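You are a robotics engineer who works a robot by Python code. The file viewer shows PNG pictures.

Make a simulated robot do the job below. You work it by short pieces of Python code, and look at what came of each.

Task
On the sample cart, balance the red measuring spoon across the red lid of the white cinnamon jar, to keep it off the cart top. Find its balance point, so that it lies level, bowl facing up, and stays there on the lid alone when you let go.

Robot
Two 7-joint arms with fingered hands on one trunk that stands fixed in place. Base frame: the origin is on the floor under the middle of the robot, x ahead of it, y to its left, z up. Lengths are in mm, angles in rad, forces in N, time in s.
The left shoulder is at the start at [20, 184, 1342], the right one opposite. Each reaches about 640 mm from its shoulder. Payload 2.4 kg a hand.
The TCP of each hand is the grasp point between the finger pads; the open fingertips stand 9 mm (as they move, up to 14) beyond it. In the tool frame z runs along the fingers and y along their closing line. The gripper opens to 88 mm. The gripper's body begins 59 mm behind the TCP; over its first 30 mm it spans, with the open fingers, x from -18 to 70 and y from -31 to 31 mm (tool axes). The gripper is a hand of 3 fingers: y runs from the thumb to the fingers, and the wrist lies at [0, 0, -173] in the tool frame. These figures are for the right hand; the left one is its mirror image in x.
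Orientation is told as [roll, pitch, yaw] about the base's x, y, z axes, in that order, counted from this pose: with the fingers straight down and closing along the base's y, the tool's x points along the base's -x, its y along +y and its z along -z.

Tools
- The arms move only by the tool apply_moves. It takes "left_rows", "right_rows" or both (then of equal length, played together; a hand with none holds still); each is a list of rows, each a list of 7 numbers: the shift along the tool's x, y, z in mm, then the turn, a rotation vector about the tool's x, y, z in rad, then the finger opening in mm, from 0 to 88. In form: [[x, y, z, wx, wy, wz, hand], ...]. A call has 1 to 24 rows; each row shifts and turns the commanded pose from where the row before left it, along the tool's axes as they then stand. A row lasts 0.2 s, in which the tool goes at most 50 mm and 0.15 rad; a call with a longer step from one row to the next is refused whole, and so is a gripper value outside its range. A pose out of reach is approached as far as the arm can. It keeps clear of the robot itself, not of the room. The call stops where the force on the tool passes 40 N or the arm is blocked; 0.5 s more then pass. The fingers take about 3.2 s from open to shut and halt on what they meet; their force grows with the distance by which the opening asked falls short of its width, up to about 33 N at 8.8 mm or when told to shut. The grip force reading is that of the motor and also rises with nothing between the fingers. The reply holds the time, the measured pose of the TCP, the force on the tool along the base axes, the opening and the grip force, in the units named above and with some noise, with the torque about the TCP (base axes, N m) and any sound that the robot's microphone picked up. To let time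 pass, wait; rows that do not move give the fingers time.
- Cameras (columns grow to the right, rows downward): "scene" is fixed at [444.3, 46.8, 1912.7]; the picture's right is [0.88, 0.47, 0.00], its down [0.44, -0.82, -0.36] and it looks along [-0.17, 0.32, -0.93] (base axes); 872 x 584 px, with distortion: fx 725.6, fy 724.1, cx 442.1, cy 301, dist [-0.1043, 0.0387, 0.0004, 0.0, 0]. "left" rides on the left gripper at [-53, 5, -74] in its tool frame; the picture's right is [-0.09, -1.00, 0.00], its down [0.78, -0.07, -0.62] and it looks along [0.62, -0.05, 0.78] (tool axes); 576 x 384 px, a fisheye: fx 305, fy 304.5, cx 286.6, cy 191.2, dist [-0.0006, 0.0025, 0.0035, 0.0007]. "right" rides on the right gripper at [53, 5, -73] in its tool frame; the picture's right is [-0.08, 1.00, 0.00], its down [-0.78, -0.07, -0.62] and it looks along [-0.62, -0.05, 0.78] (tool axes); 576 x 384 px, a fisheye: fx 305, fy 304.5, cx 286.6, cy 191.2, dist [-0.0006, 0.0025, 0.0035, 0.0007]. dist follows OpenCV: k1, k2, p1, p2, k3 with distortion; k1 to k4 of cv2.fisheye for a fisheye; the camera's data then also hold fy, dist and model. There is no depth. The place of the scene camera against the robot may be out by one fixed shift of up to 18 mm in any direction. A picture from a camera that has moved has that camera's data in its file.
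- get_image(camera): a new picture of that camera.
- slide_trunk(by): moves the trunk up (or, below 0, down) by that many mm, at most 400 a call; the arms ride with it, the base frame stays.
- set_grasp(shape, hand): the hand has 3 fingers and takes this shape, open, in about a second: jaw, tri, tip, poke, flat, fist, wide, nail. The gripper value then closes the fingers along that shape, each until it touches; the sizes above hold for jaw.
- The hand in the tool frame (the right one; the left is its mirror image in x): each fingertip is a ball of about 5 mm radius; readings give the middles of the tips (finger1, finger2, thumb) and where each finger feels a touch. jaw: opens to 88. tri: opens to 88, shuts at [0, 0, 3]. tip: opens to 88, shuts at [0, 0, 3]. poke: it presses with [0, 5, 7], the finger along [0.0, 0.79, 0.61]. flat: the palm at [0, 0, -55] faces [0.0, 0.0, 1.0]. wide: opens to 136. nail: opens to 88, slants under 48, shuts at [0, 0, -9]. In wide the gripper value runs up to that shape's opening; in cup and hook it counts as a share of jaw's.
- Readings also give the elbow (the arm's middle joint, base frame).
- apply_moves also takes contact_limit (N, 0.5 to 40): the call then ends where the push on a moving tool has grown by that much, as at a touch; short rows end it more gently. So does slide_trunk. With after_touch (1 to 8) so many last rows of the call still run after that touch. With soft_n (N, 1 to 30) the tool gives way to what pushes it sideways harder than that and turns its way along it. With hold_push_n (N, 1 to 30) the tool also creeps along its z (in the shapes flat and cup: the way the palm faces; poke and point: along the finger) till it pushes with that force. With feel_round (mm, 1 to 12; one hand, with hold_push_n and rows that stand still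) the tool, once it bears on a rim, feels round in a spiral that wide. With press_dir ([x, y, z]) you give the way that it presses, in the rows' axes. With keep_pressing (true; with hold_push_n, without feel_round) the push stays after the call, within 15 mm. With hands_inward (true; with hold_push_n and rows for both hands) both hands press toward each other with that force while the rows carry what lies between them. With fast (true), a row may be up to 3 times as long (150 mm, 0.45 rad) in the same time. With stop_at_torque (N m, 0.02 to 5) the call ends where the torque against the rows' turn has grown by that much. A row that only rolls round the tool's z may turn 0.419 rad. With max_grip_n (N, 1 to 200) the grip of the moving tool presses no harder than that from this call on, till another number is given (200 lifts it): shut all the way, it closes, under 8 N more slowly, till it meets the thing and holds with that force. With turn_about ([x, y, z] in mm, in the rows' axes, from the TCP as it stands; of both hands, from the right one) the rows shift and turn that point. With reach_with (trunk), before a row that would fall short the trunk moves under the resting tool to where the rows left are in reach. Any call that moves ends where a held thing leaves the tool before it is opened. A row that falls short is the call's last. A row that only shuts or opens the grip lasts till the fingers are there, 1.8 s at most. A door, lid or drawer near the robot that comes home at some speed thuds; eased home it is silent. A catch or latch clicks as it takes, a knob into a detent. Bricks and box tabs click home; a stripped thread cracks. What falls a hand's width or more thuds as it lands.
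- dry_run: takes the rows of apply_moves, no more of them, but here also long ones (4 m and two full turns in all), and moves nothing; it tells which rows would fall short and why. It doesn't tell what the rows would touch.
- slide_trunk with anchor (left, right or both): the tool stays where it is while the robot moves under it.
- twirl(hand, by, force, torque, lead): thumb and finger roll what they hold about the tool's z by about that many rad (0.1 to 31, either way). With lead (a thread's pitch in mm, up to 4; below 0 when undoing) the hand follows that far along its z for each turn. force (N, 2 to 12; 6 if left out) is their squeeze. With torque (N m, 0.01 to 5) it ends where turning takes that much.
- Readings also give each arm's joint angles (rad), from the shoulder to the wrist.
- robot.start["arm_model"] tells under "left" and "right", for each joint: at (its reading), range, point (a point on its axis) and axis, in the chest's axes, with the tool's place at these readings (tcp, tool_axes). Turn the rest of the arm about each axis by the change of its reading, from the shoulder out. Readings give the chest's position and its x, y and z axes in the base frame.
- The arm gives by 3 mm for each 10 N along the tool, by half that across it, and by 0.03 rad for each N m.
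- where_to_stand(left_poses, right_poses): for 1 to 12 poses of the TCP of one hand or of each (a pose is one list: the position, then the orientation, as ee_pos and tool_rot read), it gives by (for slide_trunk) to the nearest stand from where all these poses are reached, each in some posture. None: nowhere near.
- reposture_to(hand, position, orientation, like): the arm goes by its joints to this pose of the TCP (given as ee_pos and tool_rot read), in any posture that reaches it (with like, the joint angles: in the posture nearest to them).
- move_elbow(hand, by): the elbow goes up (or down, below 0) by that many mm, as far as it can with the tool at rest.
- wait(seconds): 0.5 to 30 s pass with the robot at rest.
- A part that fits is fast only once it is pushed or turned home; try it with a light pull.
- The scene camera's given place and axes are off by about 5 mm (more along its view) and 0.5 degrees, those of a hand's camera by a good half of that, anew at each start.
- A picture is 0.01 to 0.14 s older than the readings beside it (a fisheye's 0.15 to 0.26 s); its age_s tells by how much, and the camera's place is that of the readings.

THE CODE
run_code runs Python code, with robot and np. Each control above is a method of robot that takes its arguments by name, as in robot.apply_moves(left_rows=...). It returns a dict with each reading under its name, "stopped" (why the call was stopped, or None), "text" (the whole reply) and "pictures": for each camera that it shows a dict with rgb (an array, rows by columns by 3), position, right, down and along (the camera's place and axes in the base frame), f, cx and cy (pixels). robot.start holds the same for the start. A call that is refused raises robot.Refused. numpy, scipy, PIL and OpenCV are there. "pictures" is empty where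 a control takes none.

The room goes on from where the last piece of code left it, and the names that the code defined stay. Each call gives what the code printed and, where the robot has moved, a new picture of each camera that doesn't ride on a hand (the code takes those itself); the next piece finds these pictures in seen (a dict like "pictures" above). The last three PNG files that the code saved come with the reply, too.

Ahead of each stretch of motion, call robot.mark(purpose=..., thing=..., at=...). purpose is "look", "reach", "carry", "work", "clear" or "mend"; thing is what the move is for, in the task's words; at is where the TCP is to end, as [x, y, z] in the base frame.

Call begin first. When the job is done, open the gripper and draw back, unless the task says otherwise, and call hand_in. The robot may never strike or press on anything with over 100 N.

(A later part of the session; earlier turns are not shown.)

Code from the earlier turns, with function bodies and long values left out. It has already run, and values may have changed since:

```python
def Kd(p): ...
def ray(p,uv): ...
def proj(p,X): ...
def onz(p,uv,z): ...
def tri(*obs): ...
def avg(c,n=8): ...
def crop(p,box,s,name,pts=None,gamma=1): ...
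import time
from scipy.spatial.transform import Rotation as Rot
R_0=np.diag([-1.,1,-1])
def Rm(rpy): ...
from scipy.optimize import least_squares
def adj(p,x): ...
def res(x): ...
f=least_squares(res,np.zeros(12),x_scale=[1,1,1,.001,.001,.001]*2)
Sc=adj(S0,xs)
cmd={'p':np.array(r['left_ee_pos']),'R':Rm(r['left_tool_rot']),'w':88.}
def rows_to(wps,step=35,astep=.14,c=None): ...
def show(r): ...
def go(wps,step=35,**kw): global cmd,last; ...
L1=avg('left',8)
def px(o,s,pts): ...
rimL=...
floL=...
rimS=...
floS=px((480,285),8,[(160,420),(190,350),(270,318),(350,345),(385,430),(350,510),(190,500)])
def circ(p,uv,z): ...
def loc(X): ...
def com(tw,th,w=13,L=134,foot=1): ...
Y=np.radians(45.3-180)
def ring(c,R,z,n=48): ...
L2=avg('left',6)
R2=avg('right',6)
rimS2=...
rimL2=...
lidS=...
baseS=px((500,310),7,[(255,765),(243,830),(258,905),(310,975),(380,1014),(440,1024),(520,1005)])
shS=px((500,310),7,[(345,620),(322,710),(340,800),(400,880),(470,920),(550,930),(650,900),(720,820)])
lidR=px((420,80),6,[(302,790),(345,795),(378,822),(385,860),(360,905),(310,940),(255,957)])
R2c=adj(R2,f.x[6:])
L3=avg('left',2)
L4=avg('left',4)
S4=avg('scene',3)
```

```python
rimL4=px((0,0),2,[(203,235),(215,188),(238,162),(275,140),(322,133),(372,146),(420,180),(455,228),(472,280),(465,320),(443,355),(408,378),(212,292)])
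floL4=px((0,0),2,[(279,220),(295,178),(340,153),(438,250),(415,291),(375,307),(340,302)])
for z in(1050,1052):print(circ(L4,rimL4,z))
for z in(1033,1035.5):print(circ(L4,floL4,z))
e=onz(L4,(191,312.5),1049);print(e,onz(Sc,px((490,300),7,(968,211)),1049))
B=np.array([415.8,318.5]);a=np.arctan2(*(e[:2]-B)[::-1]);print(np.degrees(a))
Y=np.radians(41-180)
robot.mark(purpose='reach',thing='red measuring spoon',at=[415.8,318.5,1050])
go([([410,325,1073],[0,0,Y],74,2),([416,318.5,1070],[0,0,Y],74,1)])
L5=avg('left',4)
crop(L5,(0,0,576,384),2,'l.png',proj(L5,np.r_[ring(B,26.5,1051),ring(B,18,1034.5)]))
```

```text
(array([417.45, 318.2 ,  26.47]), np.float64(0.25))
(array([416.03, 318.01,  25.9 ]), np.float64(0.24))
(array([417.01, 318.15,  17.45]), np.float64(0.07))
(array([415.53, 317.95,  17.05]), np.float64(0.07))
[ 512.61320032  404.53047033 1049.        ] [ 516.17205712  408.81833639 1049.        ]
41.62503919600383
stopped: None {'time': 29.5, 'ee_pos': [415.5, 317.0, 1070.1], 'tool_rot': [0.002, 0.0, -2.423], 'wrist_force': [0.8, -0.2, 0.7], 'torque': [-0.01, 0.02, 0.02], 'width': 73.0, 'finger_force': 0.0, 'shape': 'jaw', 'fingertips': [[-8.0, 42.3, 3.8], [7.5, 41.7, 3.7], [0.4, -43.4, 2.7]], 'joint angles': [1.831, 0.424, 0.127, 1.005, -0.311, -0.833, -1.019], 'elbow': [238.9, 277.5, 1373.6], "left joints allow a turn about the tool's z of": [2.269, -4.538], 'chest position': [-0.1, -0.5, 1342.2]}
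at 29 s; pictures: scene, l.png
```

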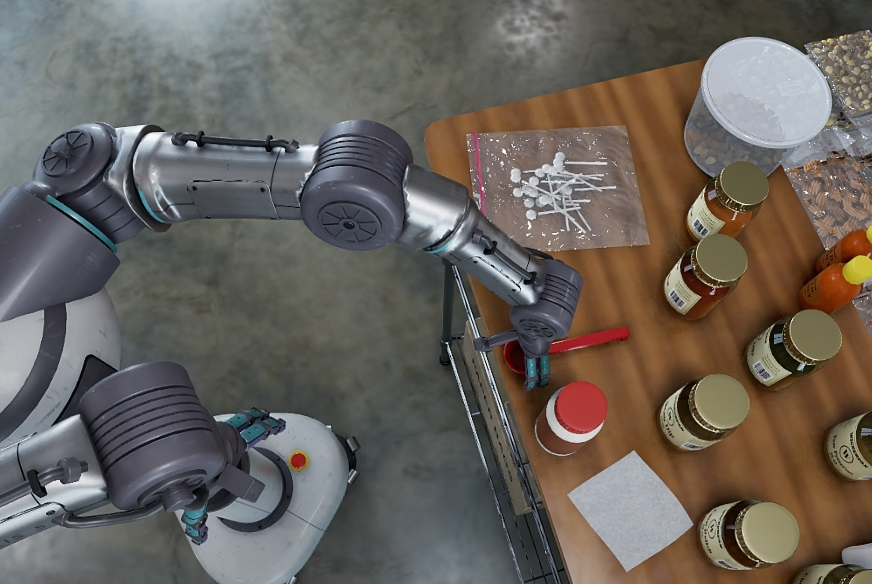

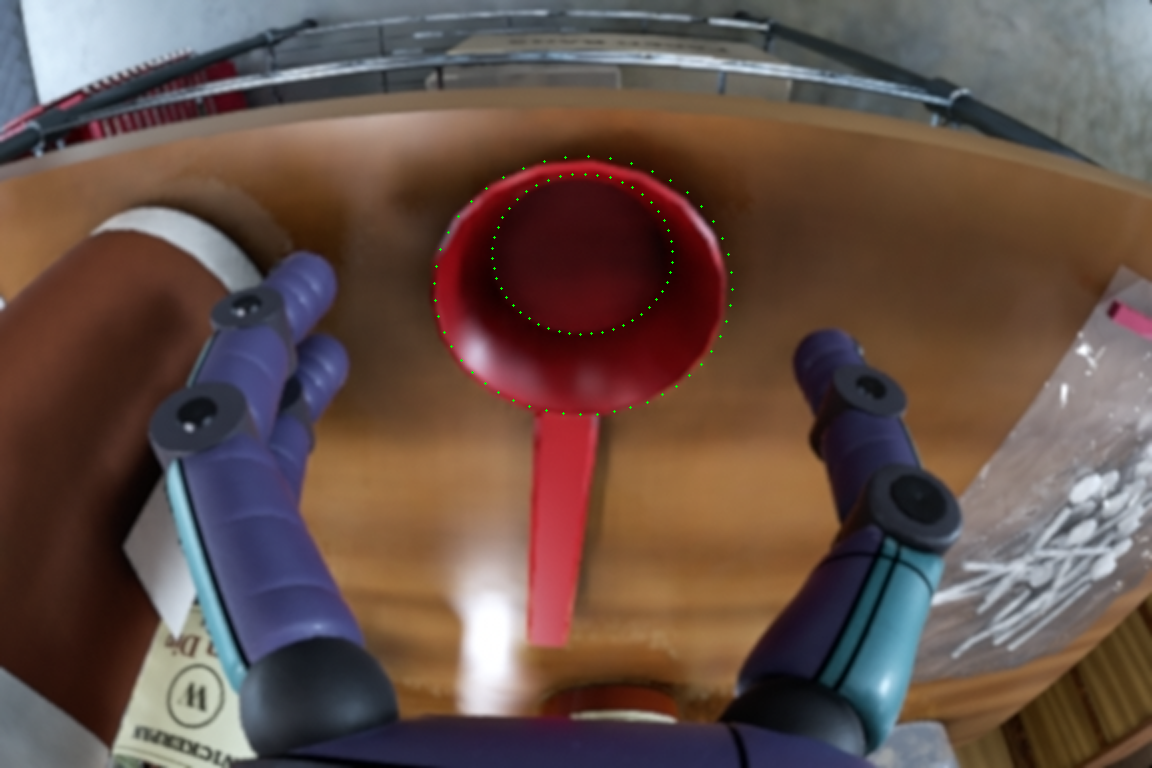

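```python
go([([416.9,319.1,1050],[0,0,Y],64,3)])
L6=avg('left',3)
go([(cmd['p'],cmd['R'],40,1),(cmd['p'],cmd['R'],40,3)],max_grip_n=9)
L7=avg('left',3)
crop(L6,(0,0,576,384),2,'a.png',proj(L6,np.r_[ring([416.2,318.2],26,1051)]))
crop(L7,(0,0,576,384),2,'l.png',proj(L7,np.r_[ring([416.2,318.2],26,1051)]))
```

```text
stopped: None {'time': 30.5, 'ee_pos': [415.7, 320.1, 1049.2], 'tool_rot': [0.002, -0.002, -2.423], 'wrist_force': [0.0, 0.1, -0.3], 'torque': [-0.01, 0.0, 0.01], 'width': 59.7, 'finger_force': 0.1, 'shape': 'jaw', 'fingertips': [[-7.7, 32.0, 3.6], [8.5, 31.9, 4.3], [0.3, -30.2, 3.2]], 'joint angles': [1.744, 0.424, 0.152, 0.929, -0.298, -0.827, -1.04], 'elbow': [240.9, 279.9, 1353.1], "left joints allow a turn about the tool's z of": [2.269, -4.538], 'chest position': [0.0, -0.5, 1342.2]}
stopped: None {'time': 32.7, 'ee_pos': [415.6, 320.2, 1049.3], 'tool_rot': [0.002, 0.0, -2.423], 'wrist_force': [-0.1, 0.6, 0.1], 'mean force': [0.21, -0.14, 0.13], 'torque': [0.01, 0.01, 0.0], 'width': 41.2, 'finger_force': 5.6, 'shape': 'jaw', 'fingertips': [[-8.1, 23.6, 2.6], [8.3, 26.6, 3.2], [0.4, -27.5, 2.4]], 'touch': [[-5.4, 21.4, 2.1], [6.9, 22.5, 1.6], [0.6, -25.5, -2.0]], 'joint angles': [1.744, 0.424, 0.152, 0.929, -0.298, -0.826, -1.04], 'elbow': [238.9, 280.2, 1354.3], "left joints allow a turn about the tool's z of": [2.269, -4.538], 'chest position': [0.0, -0.5, 1342.2]}
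at 33 s; pictures: scene, a.png, l.png
```

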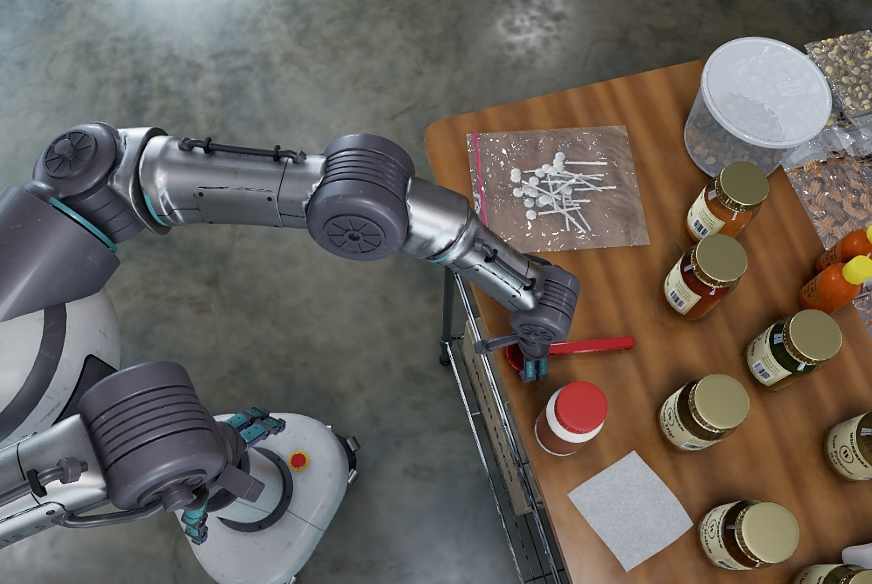

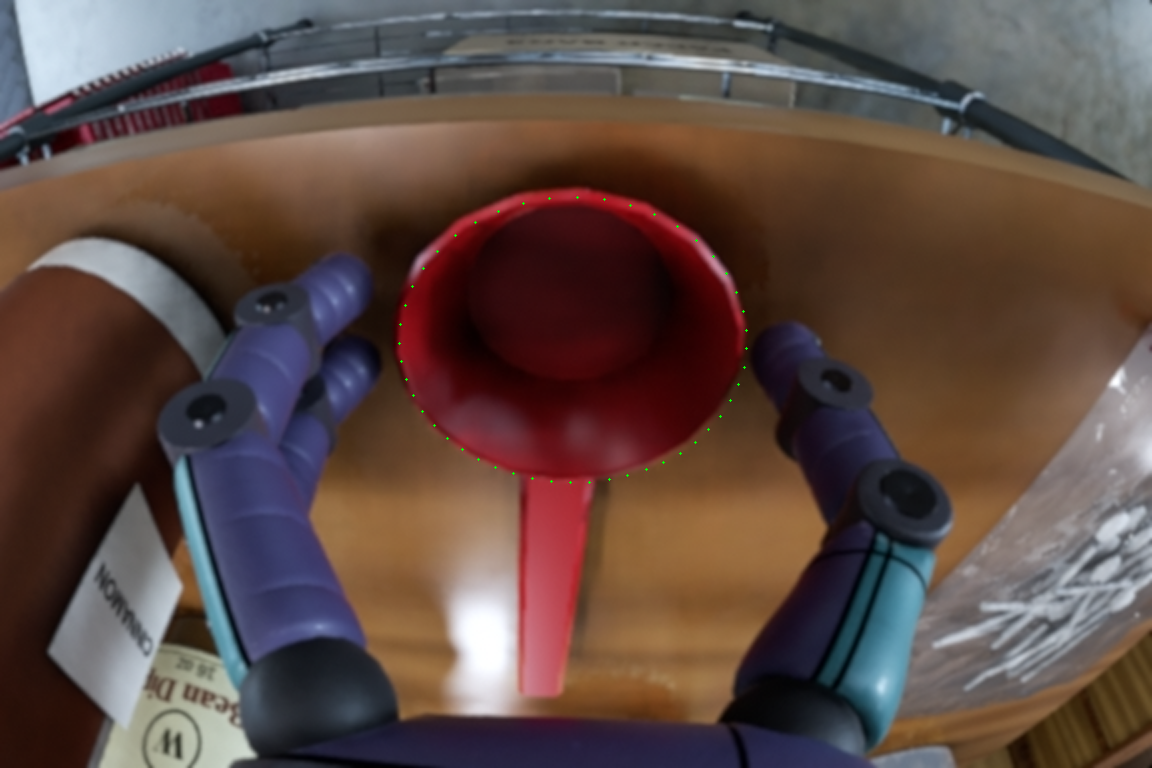

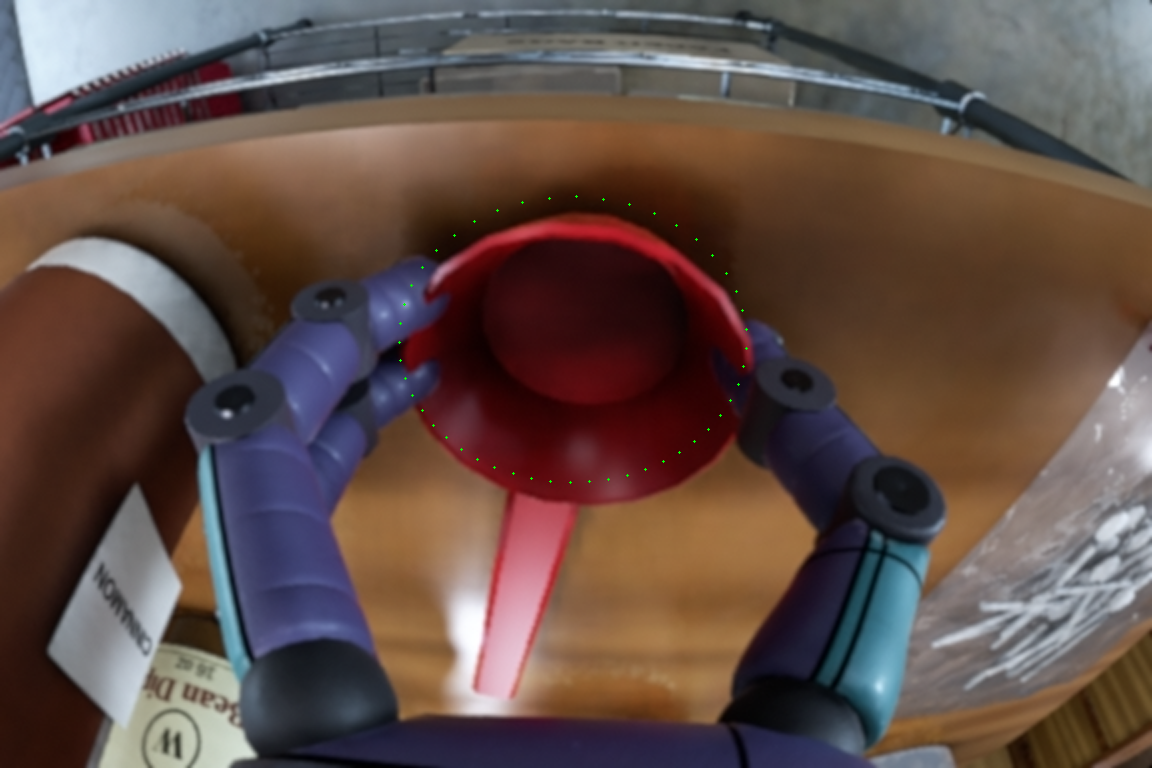

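```python
r=robot.wait(seconds=1);show(r)
L7=avg('left',5);S7=avg('scene',4)
crop(L6,(180,80,400,360),4,'a.png',gamma=.55)
crop(L7,(180,80,400,360),4,'l.png',gamma=.55)
crop(S7,(490,300,650,420),7,'r.png',gamma=.6)
```

```text
stopped: None {'time': 33.7, 'ee_pos': [415.6, 320.2, 1049.2], 'tool_rot': [0.002, 0.0, -2.423], 'wrist_force': [-0.5, -0.5, -0.6], 'mean force': [0.03, 0.3, 0.07], 'torque': [-0.01, -0.01, 0.0], 'width': 41.1, 'finger_force': 4.6, 'shape': 'jaw', 'fingertips': [[-8.5, 22.7, 4.0], [8.3, 26.6, 3.2], [0.4, -27.5, 2.4]], 'touch': [[-6.0, 20.4, 2.2], [7.2, 23.1, 2.1], [1.4, -25.5, -1.0]], 'joint angles': [1.744, 0.424, 0.152, 0.929, -0.298, -0.827, -1.04], 'elbow': [238.9, 280.2, 1354.3], 'chest position': [0.0, -0.5, 1342.2]}
at 34 s; pictures: scene, a.png, l.png, r.png
```

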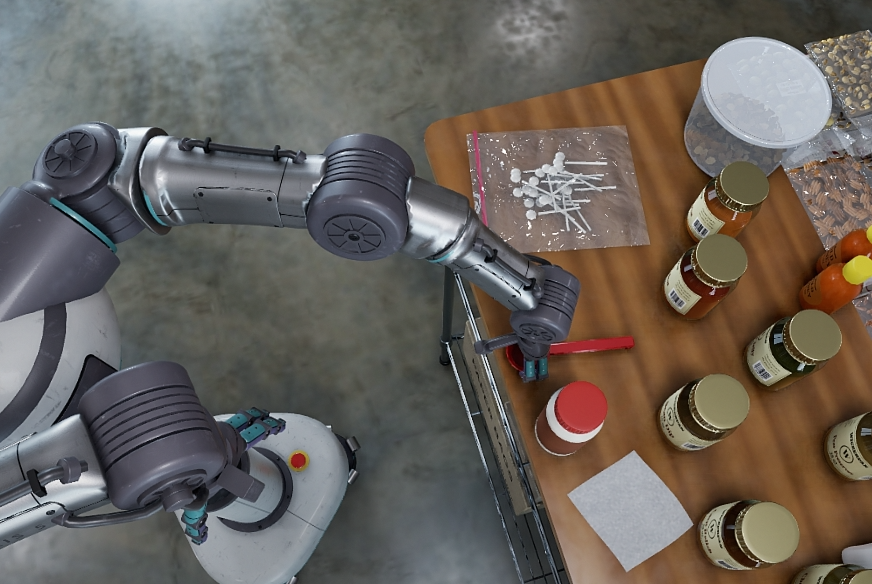

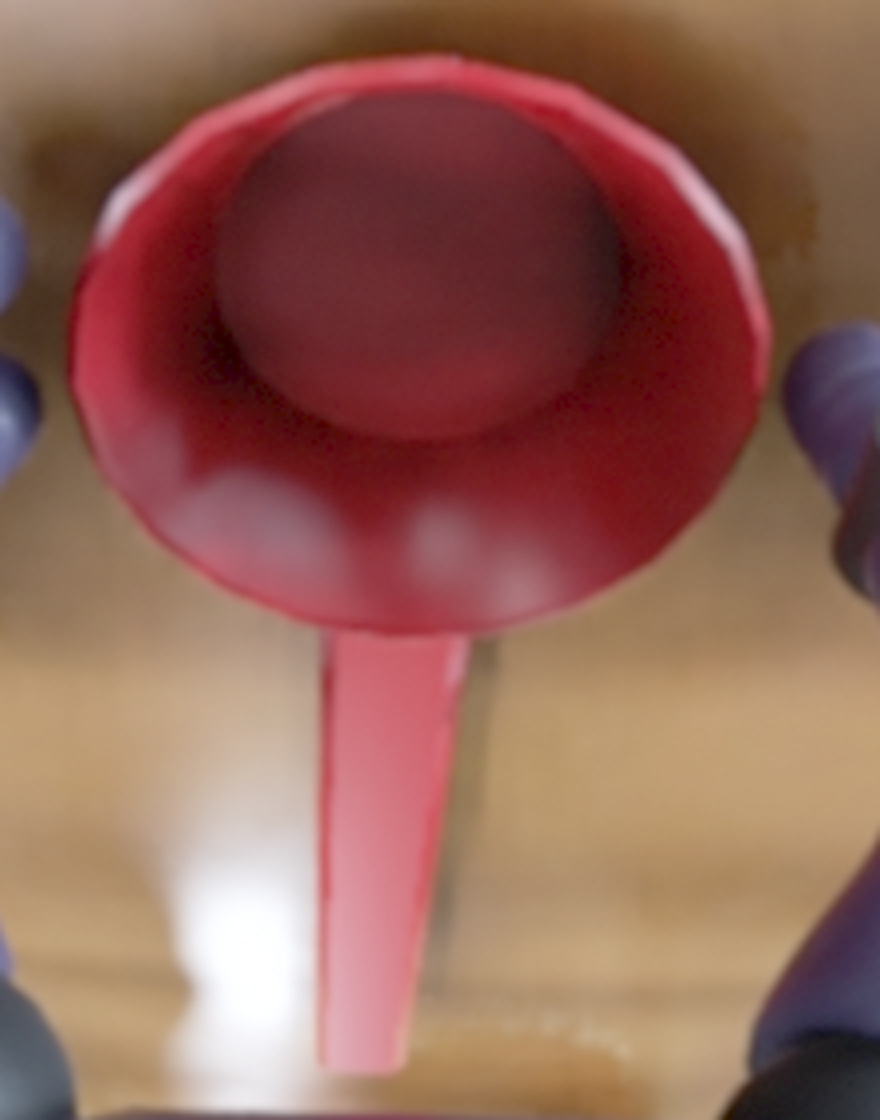

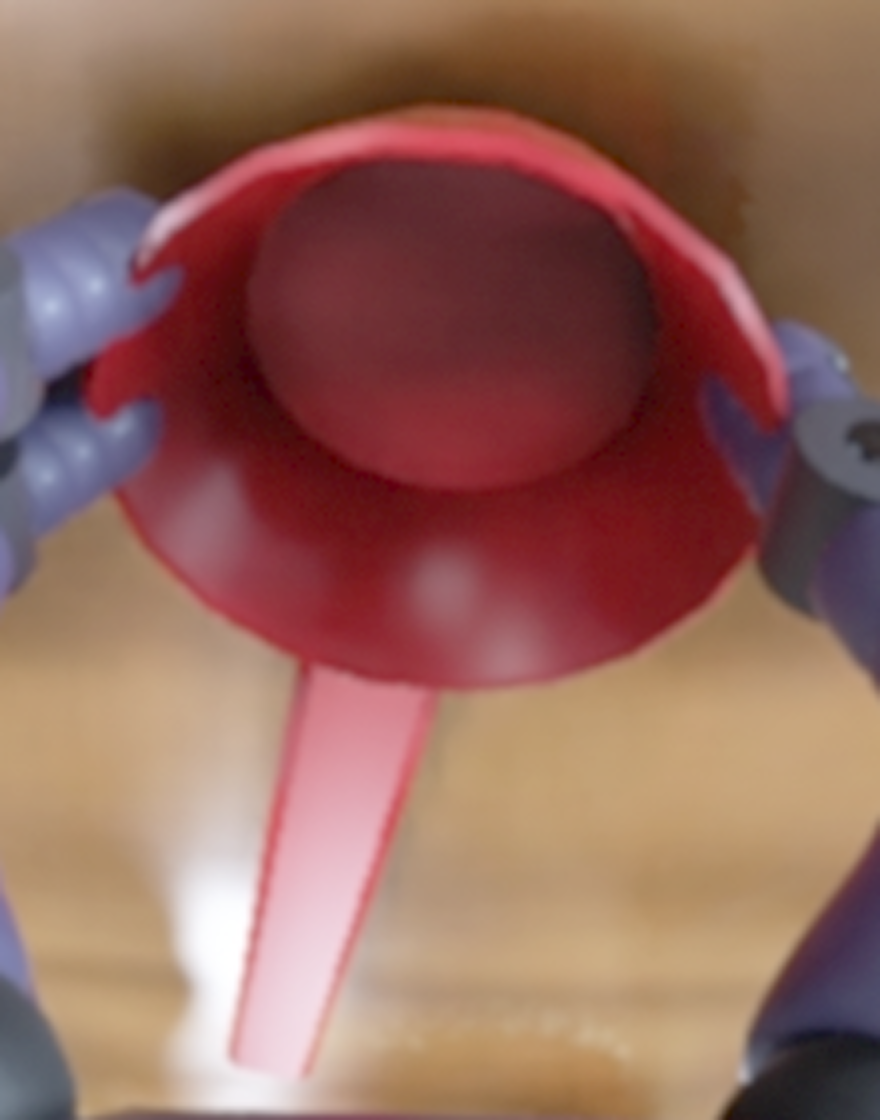

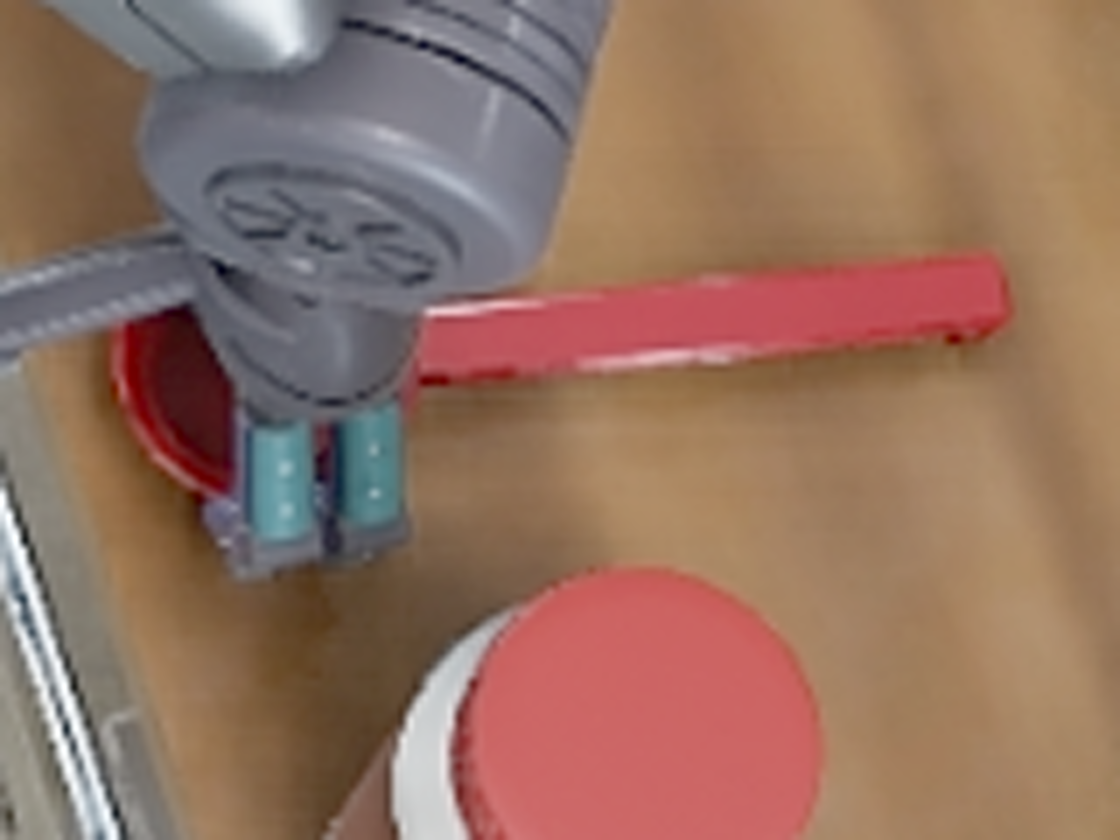

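```python
o4=(180,80)
obs={}
obs['L1']=dict(p=L1,rim=rimL,flo=floL,hl=px((135,120),8,[(155,100),(215,335),(300,650),(435,1060)]),hrb=px((135,120),8,[(342,70),(415,420),(490,720),(540,900)]),end=px((135,120),8,[(470,1066),(540,1066)]))
obs['L2']=dict(p=L2,rim=rimL2,hl=px((50,75),5,[(525,780),(650,995),(795,1185)]),hrb=px((50,75),5,[(583,630),(700,855),(835,1065)]),end=px((50,75),5,[(820,1190),(850,1190)]))
obs['L6']=dict(p=L6,rim=px(o4,4,[(68,340),(100,215),(185,125),(310,67),(450,54),(575,83),(680,150),(745,240),(773,340),(762,420),(725,490),(660,562),(560,615),(400,636),(290,620),(190,570),(115,490)]),flo=px(o4,4,[(215,260),(250,165),(245,360),(320,418),(420,440),(530,410),(595,345),(622,265),(590,175)]),hl=px(o4,4,[(320,650),(319,800),(317,1050)]),hr=px(o4,4,[(470,650),(447,800),(408,1050)]),end=px(o4,4,[(340,1074),(385,1075)]))
obs['L4']=dict(p=L4,rim=rimL4,flo=floL4,end=np.array([(186,312.3),(196,312.7)]))
obs['L7']=dict(p=L7,rim=px(o4,4,[(86,390),(160,207),(255,148),(380,120),(520,130),(640,182),(730,262),(787,365),(755,545),(700,610),(620,660),(470,690),(360,678),(250,638),(170,572),(120,500)]),flo=px(o4,4,[(248,300),(275,210),(275,400),(350,465),(460,490),(570,460),(635,400),(658,320),(630,235)]),hl=px(o4,4,[(297,675),(265,850),(230,1050)]),hr=px(o4,4,[(437,700),(385,850),(313,1060)]),end=px(o4,4,[(250,1072),(290,1078)]))
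obs['S0']=dict(p=Sc,rim=rimS,flo=floS,hr=px((480,285),8,[(435,315),(700,232),(1060,122)]),hlb=px((480,285),8,[(460,393),(750,308),(1010,235)]),end=px((480,285),8,[(1073,142),(1087,175)]))
obs['S2']=dict(p=Sc,rim=rimS2,hr=px((500,310),7,[(395,417),(640,262),(865,122)]),end=px((500,310),7,[(893,135),(910,160)]))
obs['S7']=dict(p=Sc,rim=px((490,300),7,[(110,370),(130,440),(200,500)]),hr=px((490,300),7,[(430,303),(700,276),(980,251)]),end=px((490,300),7,[(1005,270),(1010,300)]))
def camadj(p,x): # error in the camera's own axes
    A=np.c_[p['right'],p['down'],p['along']];return adj(p,np.r_[A@x[:3],A@x[3:6]])
def sres(o,pose,g,p):
    R,r,df,w,dt,db,Ln=g;Q=Rot.from_euler('xyz',pose[3:]).as_matrix();c=Q.T@(p['position']-pose[:3]);out=[]
    def hit(uv,z): v=np.atleast_2d(ray(p,uv))@Q;return c+v*((z-c[2])/v[:,2])[:,None]
    def e(X,uv,Xc): d=proj(p,Xc@Q.T+pose[:3])-uv;return d
    for k,z in(('rim',-.3),('flo',-df),('hl',-dt-.7),('hr',-dt-.7),('hlb',-db+.7),('hrb',-db+.7),('end',-dt-.3)):
        if k not in o: continue
        def F(uv):
            X=hit(uv,z)
            return {'rim':np.hypot(X[:,0],X[:,1])-R,'flo':np.hypot(X[:,0],X[:,1])-r,'hl':X[:,1]+w,'hlb':X[:,1]+w,'hr':X[:,1]-w,'hrb':X[:,1]-w,'end':X[:,0]-Ln}[k]
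        f0=F(o[k]);gr=np.hypot(F(o[k]+[.5,0])-f0,F(o[k]+[0,.5])-f0)*2;out+=list(f0/gr/.5)
    return out
def unpack(x):
    g=x[:7];z=x[7];ps={}
    for i,ks in enumerate((('L1','S0'),('L2','S2'),('L4','L6'))):
        for k in ks: ps[k]=np.array([x[8+3*i],x[9+3*i],z,0,0,x[10+3*i]])
    ps['L7']=ps['S7']=x[17:23];return g,ps,x[23:29],x[29:32]
def allres(x):
    g,ps,xl,xs_=unpack(x);out=[]
    for k,o in obs.items(): out+=sres(o,ps[k],g,camadj(o['p'],xl) if k[0]=='L' else adj(o['p'],np.r_[xs_,0,0,0]))
    return np.r_[out,xl[:3]/1.5,xl[3:]/.004,xs_/3]
x0=np.r_[26,17.5,17,6.5,2,7,132,1051,394,335.7,.79,449.3,291.7,1.04,416,318,.72,417,320,1054,0,0,.6,np.zeros(9)]
F=least_squares(allres,x0,x_scale='jac',loss='soft_l1');g,ps,xl,xs2=unpack(F.x)
np.set_printoptions(suppress=True,precision=3);print(g,xl,xs2,F.fun.std());[print(k,v) for k,v in ps.items()]
```

```text
[ 26.899  17.845  17.581   6.818   2.468   7.379 133.145] [ 8.976  4.483  0.149  0.    -0.001  0.007] [-2.45  10.636 -8.632] 1.4863624090853438
L1 [ 391.27   344.014 1052.051    0.       0.       0.783]
S0 [ 391.27   344.014 1052.051    0.       0.       0.783]
L2 [ 446.859  300.136 1052.051    0.       0.       1.046]
S2 [ 446.859  300.136 1052.051    0.       0.       1.046]
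L4 [ 412.862  326.637 1052.051    0.       0.       0.725]
L6 [ 412.862  326.637 1052.051    0.       0.       0.725]
L7 [ 414.489  329.748 1055.076    0.102    0.014    0.602]
S7 [ 414.489  329.748 1055.076    0.102    0.014    0.602]
at 34 s; pictures: none, as the robot has not moved
```

```python
def sres(o,pose,g,p,bias=0):
    R,r,df,w,dt,db,Ln=g;Q=Rot.from_euler('xyz',pose[3:]).as_matrix();c=Q.T@(p['position']-pose[:3]);out=[]
    def hit(uv,z): v=np.atleast_2d(ray(p,uv))@Q;return c+v*((z-c[2])/v[:,2])[:,None]
    for k,z in(('rim',-.3),('flo',-df),('hl',-dt-.7),('hr',-dt-.7),('hlb',-db+.7),('hrb',-db+.7),('end',-dt-.3)):
        if k not in o: continue
        def F(uv):
            X=hit(uv,z)
            return {'rim':np.hypot(X[:,0],X[:,1])-R,'flo':np.hypot(X[:,0],X[:,1])-r,'hl':-X[:,1]-w,'hlb':-X[:,1]-w,'hr':X[:,1]-w,'hrb':X[:,1]-w,'end':X[:,0]-Ln}[k]
        f0=F(o[k]);gr=np.hypot(F(o[k]+[.5,0])-f0,F(o[k]+[0,.5])-f0)*2;out+=list((f0/gr-(0 if k=='flo' else bias))/1.)
    return out
def allres(x,pr=False):
    g,ps,xl,xs_=unpack(x);out=[]
    for k,o in obs.items():
        q=sres(o,ps[k],g,camadj(o['p'],xl) if k[0]=='L' else adj(o['p'],np.r_[xs_,0,0,0]),x[32] if k[0]=='L' else x[33]);out+=q
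        if pr: print(k,np.round(q,1))
    return np.r_[out,xl[:3]/1.,xl[3:]/.003,xs_/2,x[32:]/.4]
F=least_squares(allres,np.r_[x0,0,0],x_scale='jac');g,ps,xl,xs2=unpack(F.x);bL,bS=F.x[32:]
print(g,xl,xs2,F.x[32:],F.fun.std());[print(k,v) for k,v in ps.items()];allres(F.x,True);
```

```text
[ 26.891  17.87   17.65    6.906   2.68    7.709 134.034] [ 2.066  0.723  0.081  0.    -0.001  0.009] [ 0.644  0.517 -1.365] [-0.19   0.214] 0.7947512935973469
L1 [ 393.707  336.925 1049.919    0.       0.       0.782]
S0 [ 393.707  336.925 1049.919    0.       0.       0.782]
L2 [ 450.254  293.274 1049.919    0.       0.       1.044]
S2 [ 450.254  293.274 1049.919    0.       0.       1.044]
L4 [ 415.906  319.767 1049.919    0.       0.       0.724]
L6 [ 415.906  319.767 1049.919    0.       0.       0.724]
L7 [ 417.307  322.705 1053.014    0.102    0.014    0.6  ]
S7 [ 417.307  322.705 1053.014    0.102    0.014    0.6  ]
L1 [ 0.7  1.4 -0.3 -0.7 -0.8  0.1  0.7  1.7  1.1  0.3  0.3  0.9  1.1  0.9
 -0.3  0.8  0.9  0.5  1.4  1.4  1.5  1.4  0.8 -0.4  0.3 -0.1  0.5  0.9
  0.9  0.6 -0.1 -0.   0.7  0.7  0.2 -0.2 -0.1  0.  -0.4 -0.6]
L2 [-1.1 -0.7  0.3  0.   0.4  0.3 -1.8 -2.4  0.9  0.5 -1.4 -1.   0.1 -0.9
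  1.5 -0.1  0.2 -0.7  1.2 -0.5 -0.4]
L6 [-0.8  0.8  0.9  1.   1.3  1.4  1.2  0.5  1.1  0.9 -0.   0.5  0.2 -0.7
  0.2 -0.1 -1.1 -0.5 -0.3  0.  -0.4 -0.3 -0.6 -1.1 -0.  -0.7  0.4  0.2
  0.5  0.8  0.5  0.2  1.3  1.1]
L4 [-0.7 -0.  -1.  -1.  -1.  -2.  -3.1 -2.9 -0.2 -0.2 -0.  -0.4 -0.1 -0.7
 -1.1 -0.7 -0.8 -0.4 -0.2 -0.5 -0.1 -1.3]
L7 [-0.4  0.8  0.3 -0.3  0.2 -0.2 -0.3  0.9 -0.2  0.1  0.5  0.2  0.2  0.8
 -0.5 -1.3 -0.4  1.   0.7  0.9  0.3 -0.5 -0.2  0.1 -0.1 -0.5 -0.5 -0.5
 -0.3 -0.7 -0.7  0.  -0.5]
S0 [-0.3 -0.1  0.4  0.3  0.1  0.3 -0.   0.1  0.3  0.4  0.4 -0.3 -0.4 -0.1
  0.3  0.9  0.3  0.3 -0.2 -0.8  0.   0.8 -0.8 -0.9 -0.6  0.5  0.5]
S2 [ 0.5  0.6 -0.4 -0.7 -0.8 -0.3 -1.2  0.9  0.7  0.5 -0.4 -0.1 -0.1 -0.2
 -0.4]
S7 [-0.2  0.2  0.   0.6  0.5 -0.1  0.8  0.7]
at 34 s; pictures: none, as the robot has not moved
```

```python
robot.mark(purpose='carry',thing='red measuring spoon',at=[447,240,1177])
go([(cmd['p'],cmd['R'],36,1),(cmd['p']+[0,0,24],cmd['R'],36,3)])
L8=avg('left',2)
r=robot.wait(seconds=12);show(r)
L9=avg('left',3)
crop(L8,(180,80,400,360),4,'a.png',gamma=.55)
crop(L9,(180,80,400,360),4,'l.png',gamma=.55)
```

```text
stopped: None {'time': 34.9, 'ee_pos': [415.0, 319.0, 1073.7], 'tool_rot': [0.002, 0.0, -2.423], 'wrist_force': [-0.8, -0.2, 0.4], 'torque': [-0.01, 0.02, -0.01], 'width': 40.2, 'finger_force': 8.9, 'shape': 'jaw', 'fingertips': [[-7.4, 22.9, 3.6], [8.6, 25.1, 2.9], [0.4, -27.5, 2.4]], 'touch': [[-6.5, 19.6, 1.5], [7.4, 22.2, 1.1], [1.4, -24.8, -0.9]], 'joint angles': [1.845, 0.428, 0.124, 1.012, -0.312, -0.84, -1.021], 'elbow': [241.4, 283.3, 1377.0], "left joints allow a turn about the tool's z of": [2.269, -4.538], 'chest position': [-0.1, -0.6, 1342.2]}
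stopped: None {'time': 46.9, 'ee_pos': [415.1, 319.0, 1073.6], 'tool_rot': [0.002, 0.0, -2.423], 'wrist_force': [0.1, -1.1, 0.9], 'mean force': [0.07, -0.02, -0.16], 'torque': [0.01, 0.01, 0.01], 'width': 40.2, 'finger_force': 9.3, 'shape': 'jaw', 'fingertips': [[-7.4, 22.9, 3.6], [8.6, 25.1, 2.9], [0.4, -27.5, 2.4]], 'touch': [[-5.8, 19.8, 2.2], [6.3, 23.5, 2.2], [1.1, -25.1, -0.3]], 'joint angles': [1.845, 0.428, 0.124, 1.011, -0.311, -0.84, -1.023], 'elbow': [240.2, 279.7, 1376.7], 'chest position': [0.0, -0.5, 1342.2]}
at 47 s; pictures: scene, a.png, l.png
```

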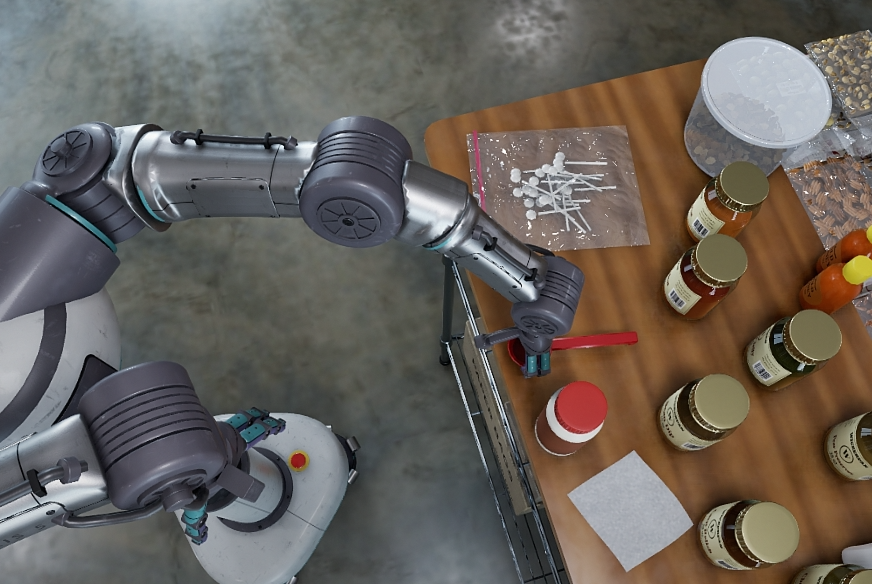

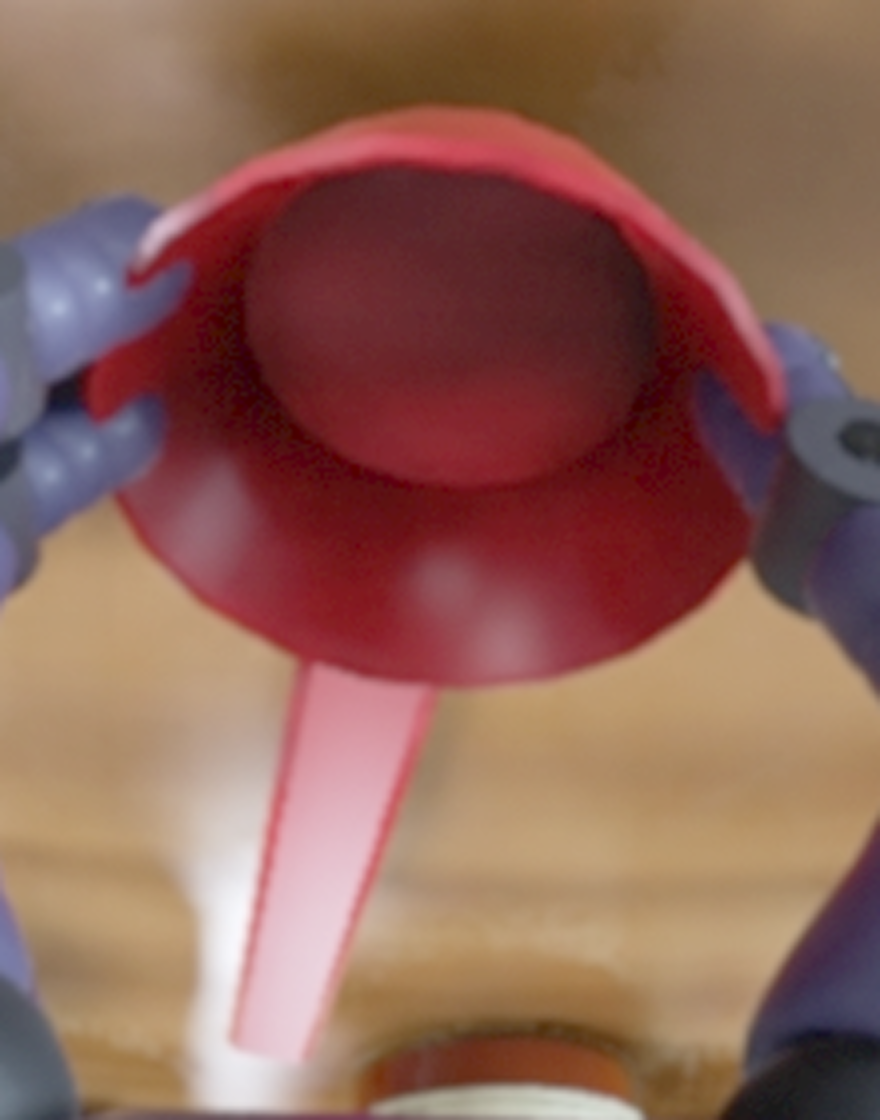

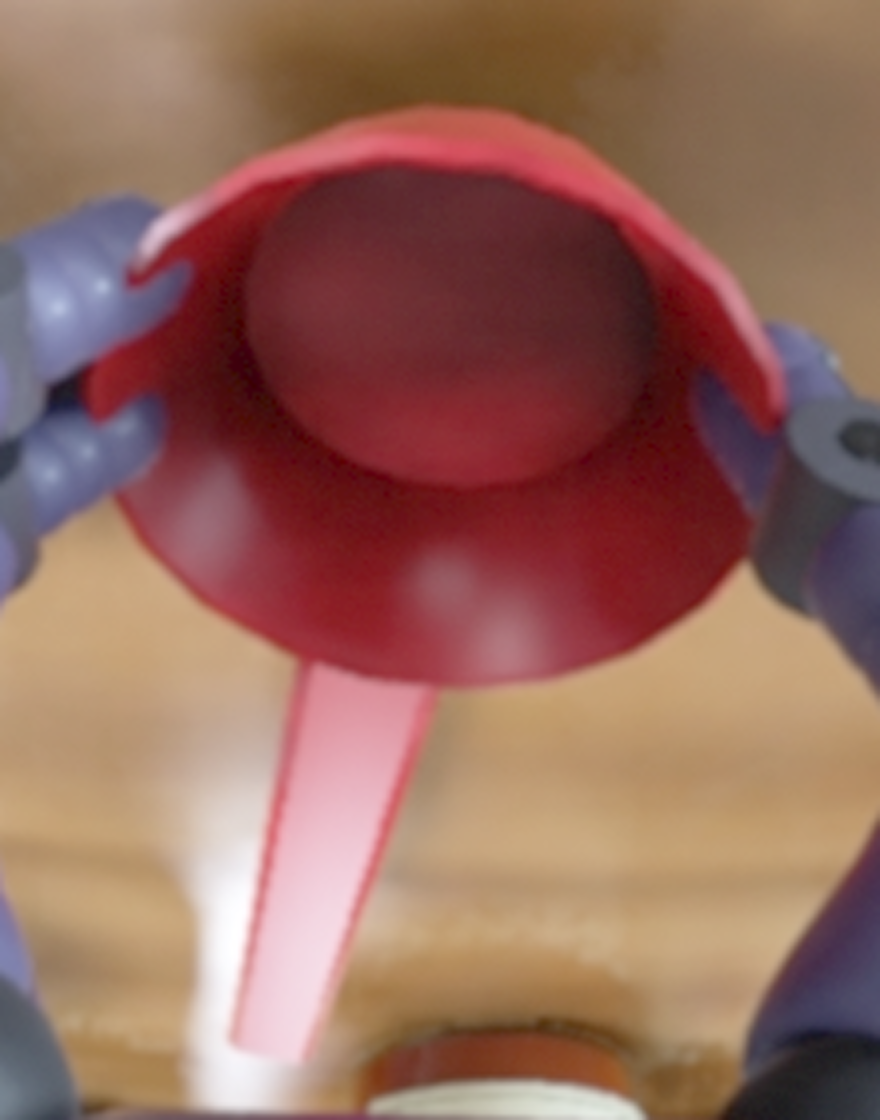

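```python
T=[];Fz=[];t0=time.time()
for i in range(80):
    r=robot.wait(seconds=.5);T.append(r['left_torque']);Fz.append(r['left_mean force'])
    if time.time()-t0>100:break
T=np.array(T);Fz=np.array(Fz);vv=np.array([-np.sin(.6),np.cos(.6),0])
print(len(T),r['time'],T.mean(0),T.std(0),'about cross axis',(T@vv).mean(),(T@vv).std()/len(T)**.5,Fz.mean(0),Fz.std(0)/len(T)**.5)
L9=avg('left',3);S9=avg('scene',3)
crop(L9,(180,80,400,360),4,'l.png',gamma=.55)
crop(S9,(490,300,650,420),7,'r.png',gamma=.6)
```

```text
79 87.2 [0.001 0.01  0.001] [0.02  0.021 0.02 ] about cross axis 0.00774756456629539 0.0022151179915801907 [-0.02  -0.013 -0.162] [0.023 0.025 0.029]
at 87 s; pictures: scene, l.png, r.png
```

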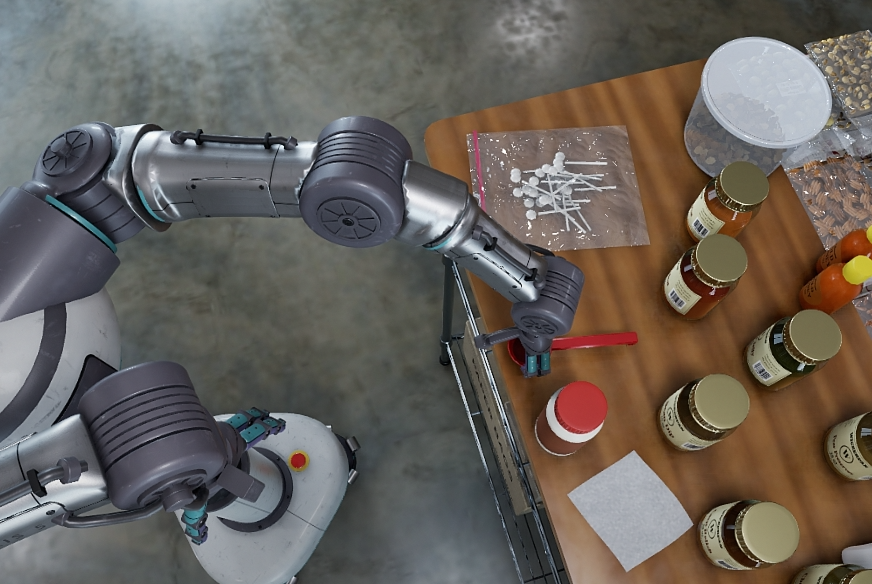

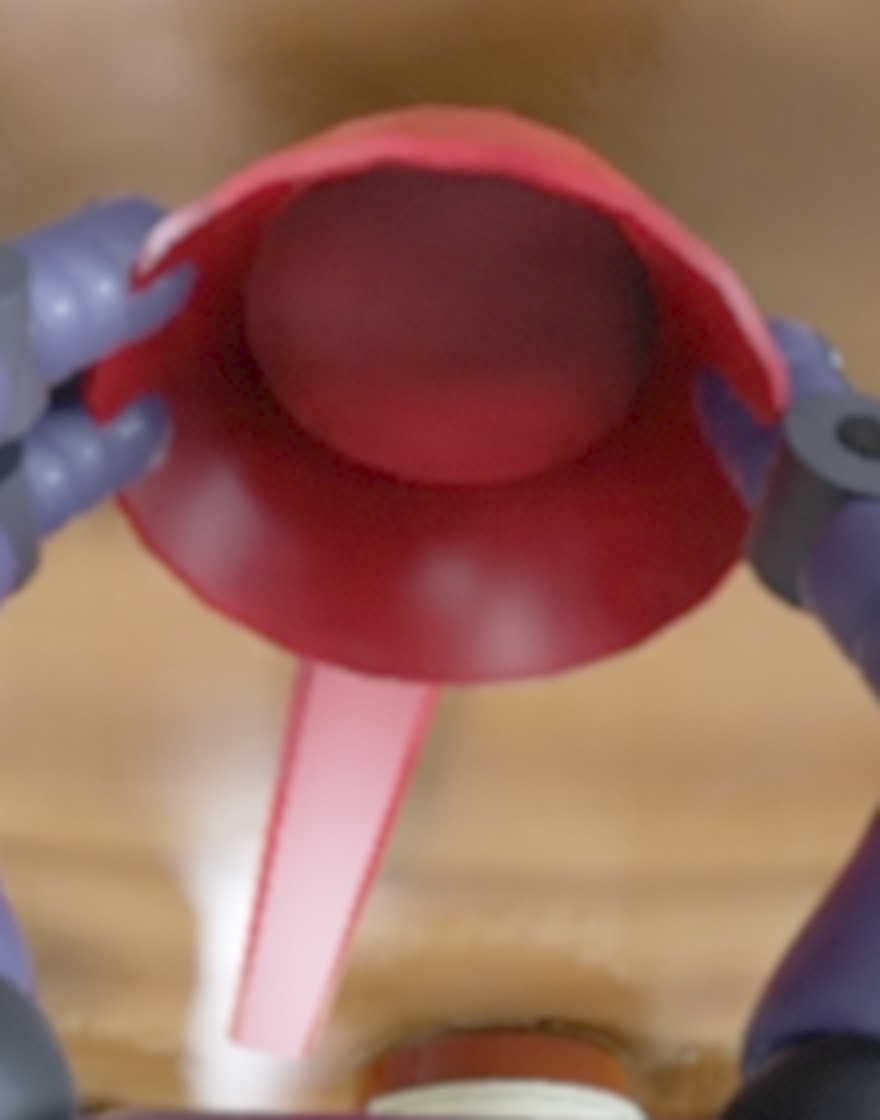

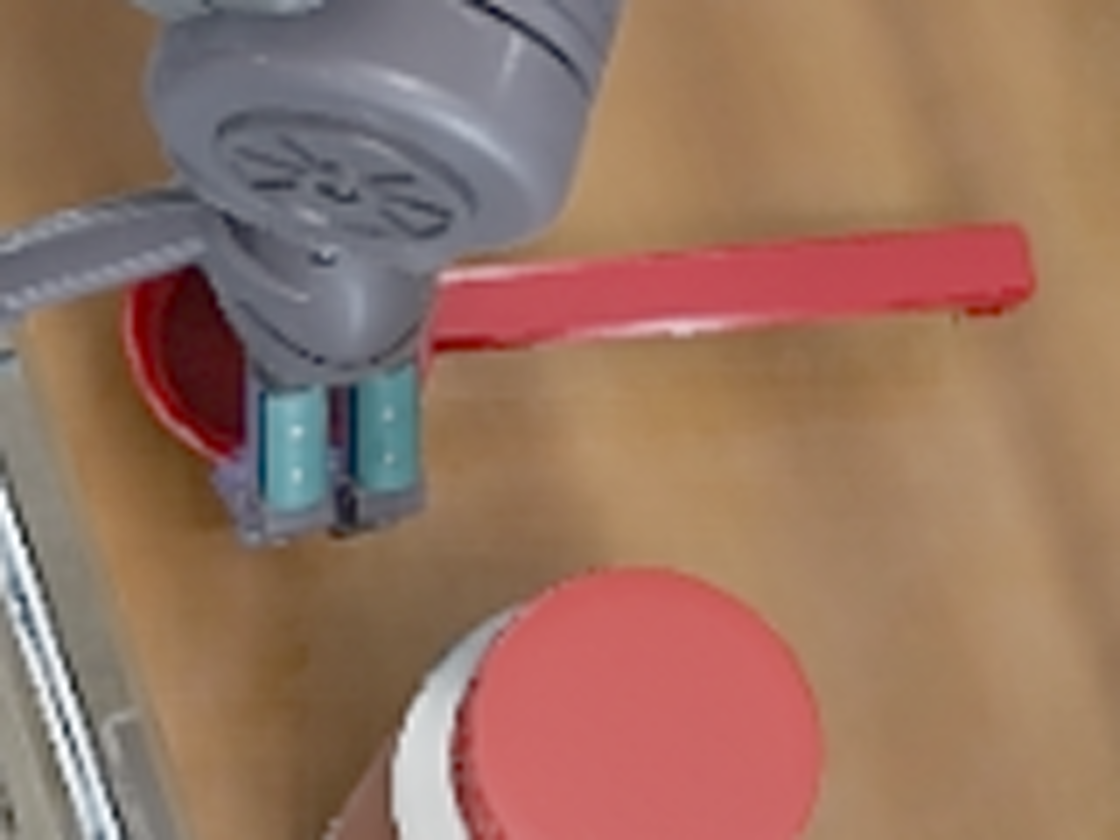

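```python
oL=dict(rim=px(o4,4,[(86,390),(163,213),(258,157),(385,131),(525,140),(640,192),(730,266),(789,370),(745,553),(695,610),(620,656),(470,685),(360,674),(250,635),(170,572),(120,503)]),flo=px(o4,4,[(245,300),(272,210),(275,400),(350,462),(460,486),(570,456),(632,398),(657,318),(630,235)]),hl=px(o4,4,[(298,672),(265,850),(229,1035)]),hr=px(o4,4,[(438,697),(383,850),(314,1045)]),end=px(o4,4,[(250,1054),(290,1060)]))
oS=dict(rim=px((490,300),7,[(120,330),(143,400),(215,462)]),hr=px((490,300),7,[(445,270),(700,246),(1005,220)]),end=px((490,300),7,[(1029,240),(1034,275)]))
Sd=adj(Sc,np.r_[xs2,0,0,0])
def fitpose(oL,pL,oS,x0):
    f=least_squares(lambda x:np.r_[sres(oL,x,g,camadj(pL,xl),bL),sres(oS,x,g,Sd,bS) if oS else []],x0,x_scale='jac');return f.x,f.fun.std()
print(fitpose(oL,L9,None,ps['L7']+[0,0,24,0,0,0]))
sp,e=fitpose(oL,L9,oS,ps['L7']+[0,0,24,0,0,0]);print(sp,e)
Rt=Rm(r['left_tool_rot']);pt=np.array(r['left_ee_pos'])
Qh=Rt.T@Rot.from_euler('xyz',sp[3:]).as_matrix();ph=Rt.T@(sp[:3]-pt);print('in hand',ph)
def tool_for(pos,head):
    R=Rot.from_euler('z',head).as_matrix()@Qh.T;return np.array(pos)-R@ph,R
head=.56;lid=np.array([496.5,259.3,1169.]);uh=np.array([np.cos(head),np.sin(head),0])
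pp,Rp=tool_for(lid-53*uh+[0,0,7.7],head);print(pp,Rot.from_matrix(Rp@R_0).as_euler('xyz'))
wps=[([412,318,1150],Rp,36,3),([424,285,1200],Rp,36,3)]
print(robot.dry_run(left_rows=rows_to(wps+[(pp+[0,0,22],Rp,36),(pp,Rp,36)])[0])['text'])
go(wps)
L10=avg('left',4);S10=avg('scene',2)
crop(L10,(0,0,576,384),2,'l.png',proj(camadj(L10,xl),ring(lid,26.3,lid[2])))
```

```text
(array([ 416.954,  323.263, 1076.746,    0.084,    0.038,    0.598]), np.float64(0.568720904587444))
[ 416.949  323.246 1076.759    0.084    0.039    0.597] 0.5700741523599477
in hand [ 4.187 -1.972 -3.163]
[ 449.839  226.81  1173.612] [ 0.091  0.028 -2.457]
every row is in reach
left fingertips at the last pose, as now bent (base frame): [[457.0, 205.0, 1173.0], [471.0, 213.0, 1174.0], [431.0, 249.0, 1169.0]]
stopped: None {'time': 88.8, 'ee_pos': [424.1, 284.7, 1198.8], 'tool_rot': [0.087, 0.03, -2.452], 'wrist_force': [0.6, -0.4, -0.2], 'torque': [-0.02, 0.01, 0.02], 'width': 40.5, 'finger_force': 8.9, 'shape': 'jaw', 'fingertips': [[-7.9, 22.1, 3.5], [8.6, 25.1, 2.9], [-0.3, -28.1, 2.8]], 'touch': [[-6.3, 20.2, 2.2], [5.9, 21.7, 2.2], [1.1, -25.2, -3.2]], 'joint angles': [2.257, 0.393, 0.096, 1.229, -0.311, -0.965, -0.969], 'elbow': [205.4, 275.5, 1463.4], "left joints allow a turn about the tool's z of": [2.269, -4.712], 'chest position': [-0.1, -0.8, 1342.2]}
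at 89 s; pictures: scene, l.png
```

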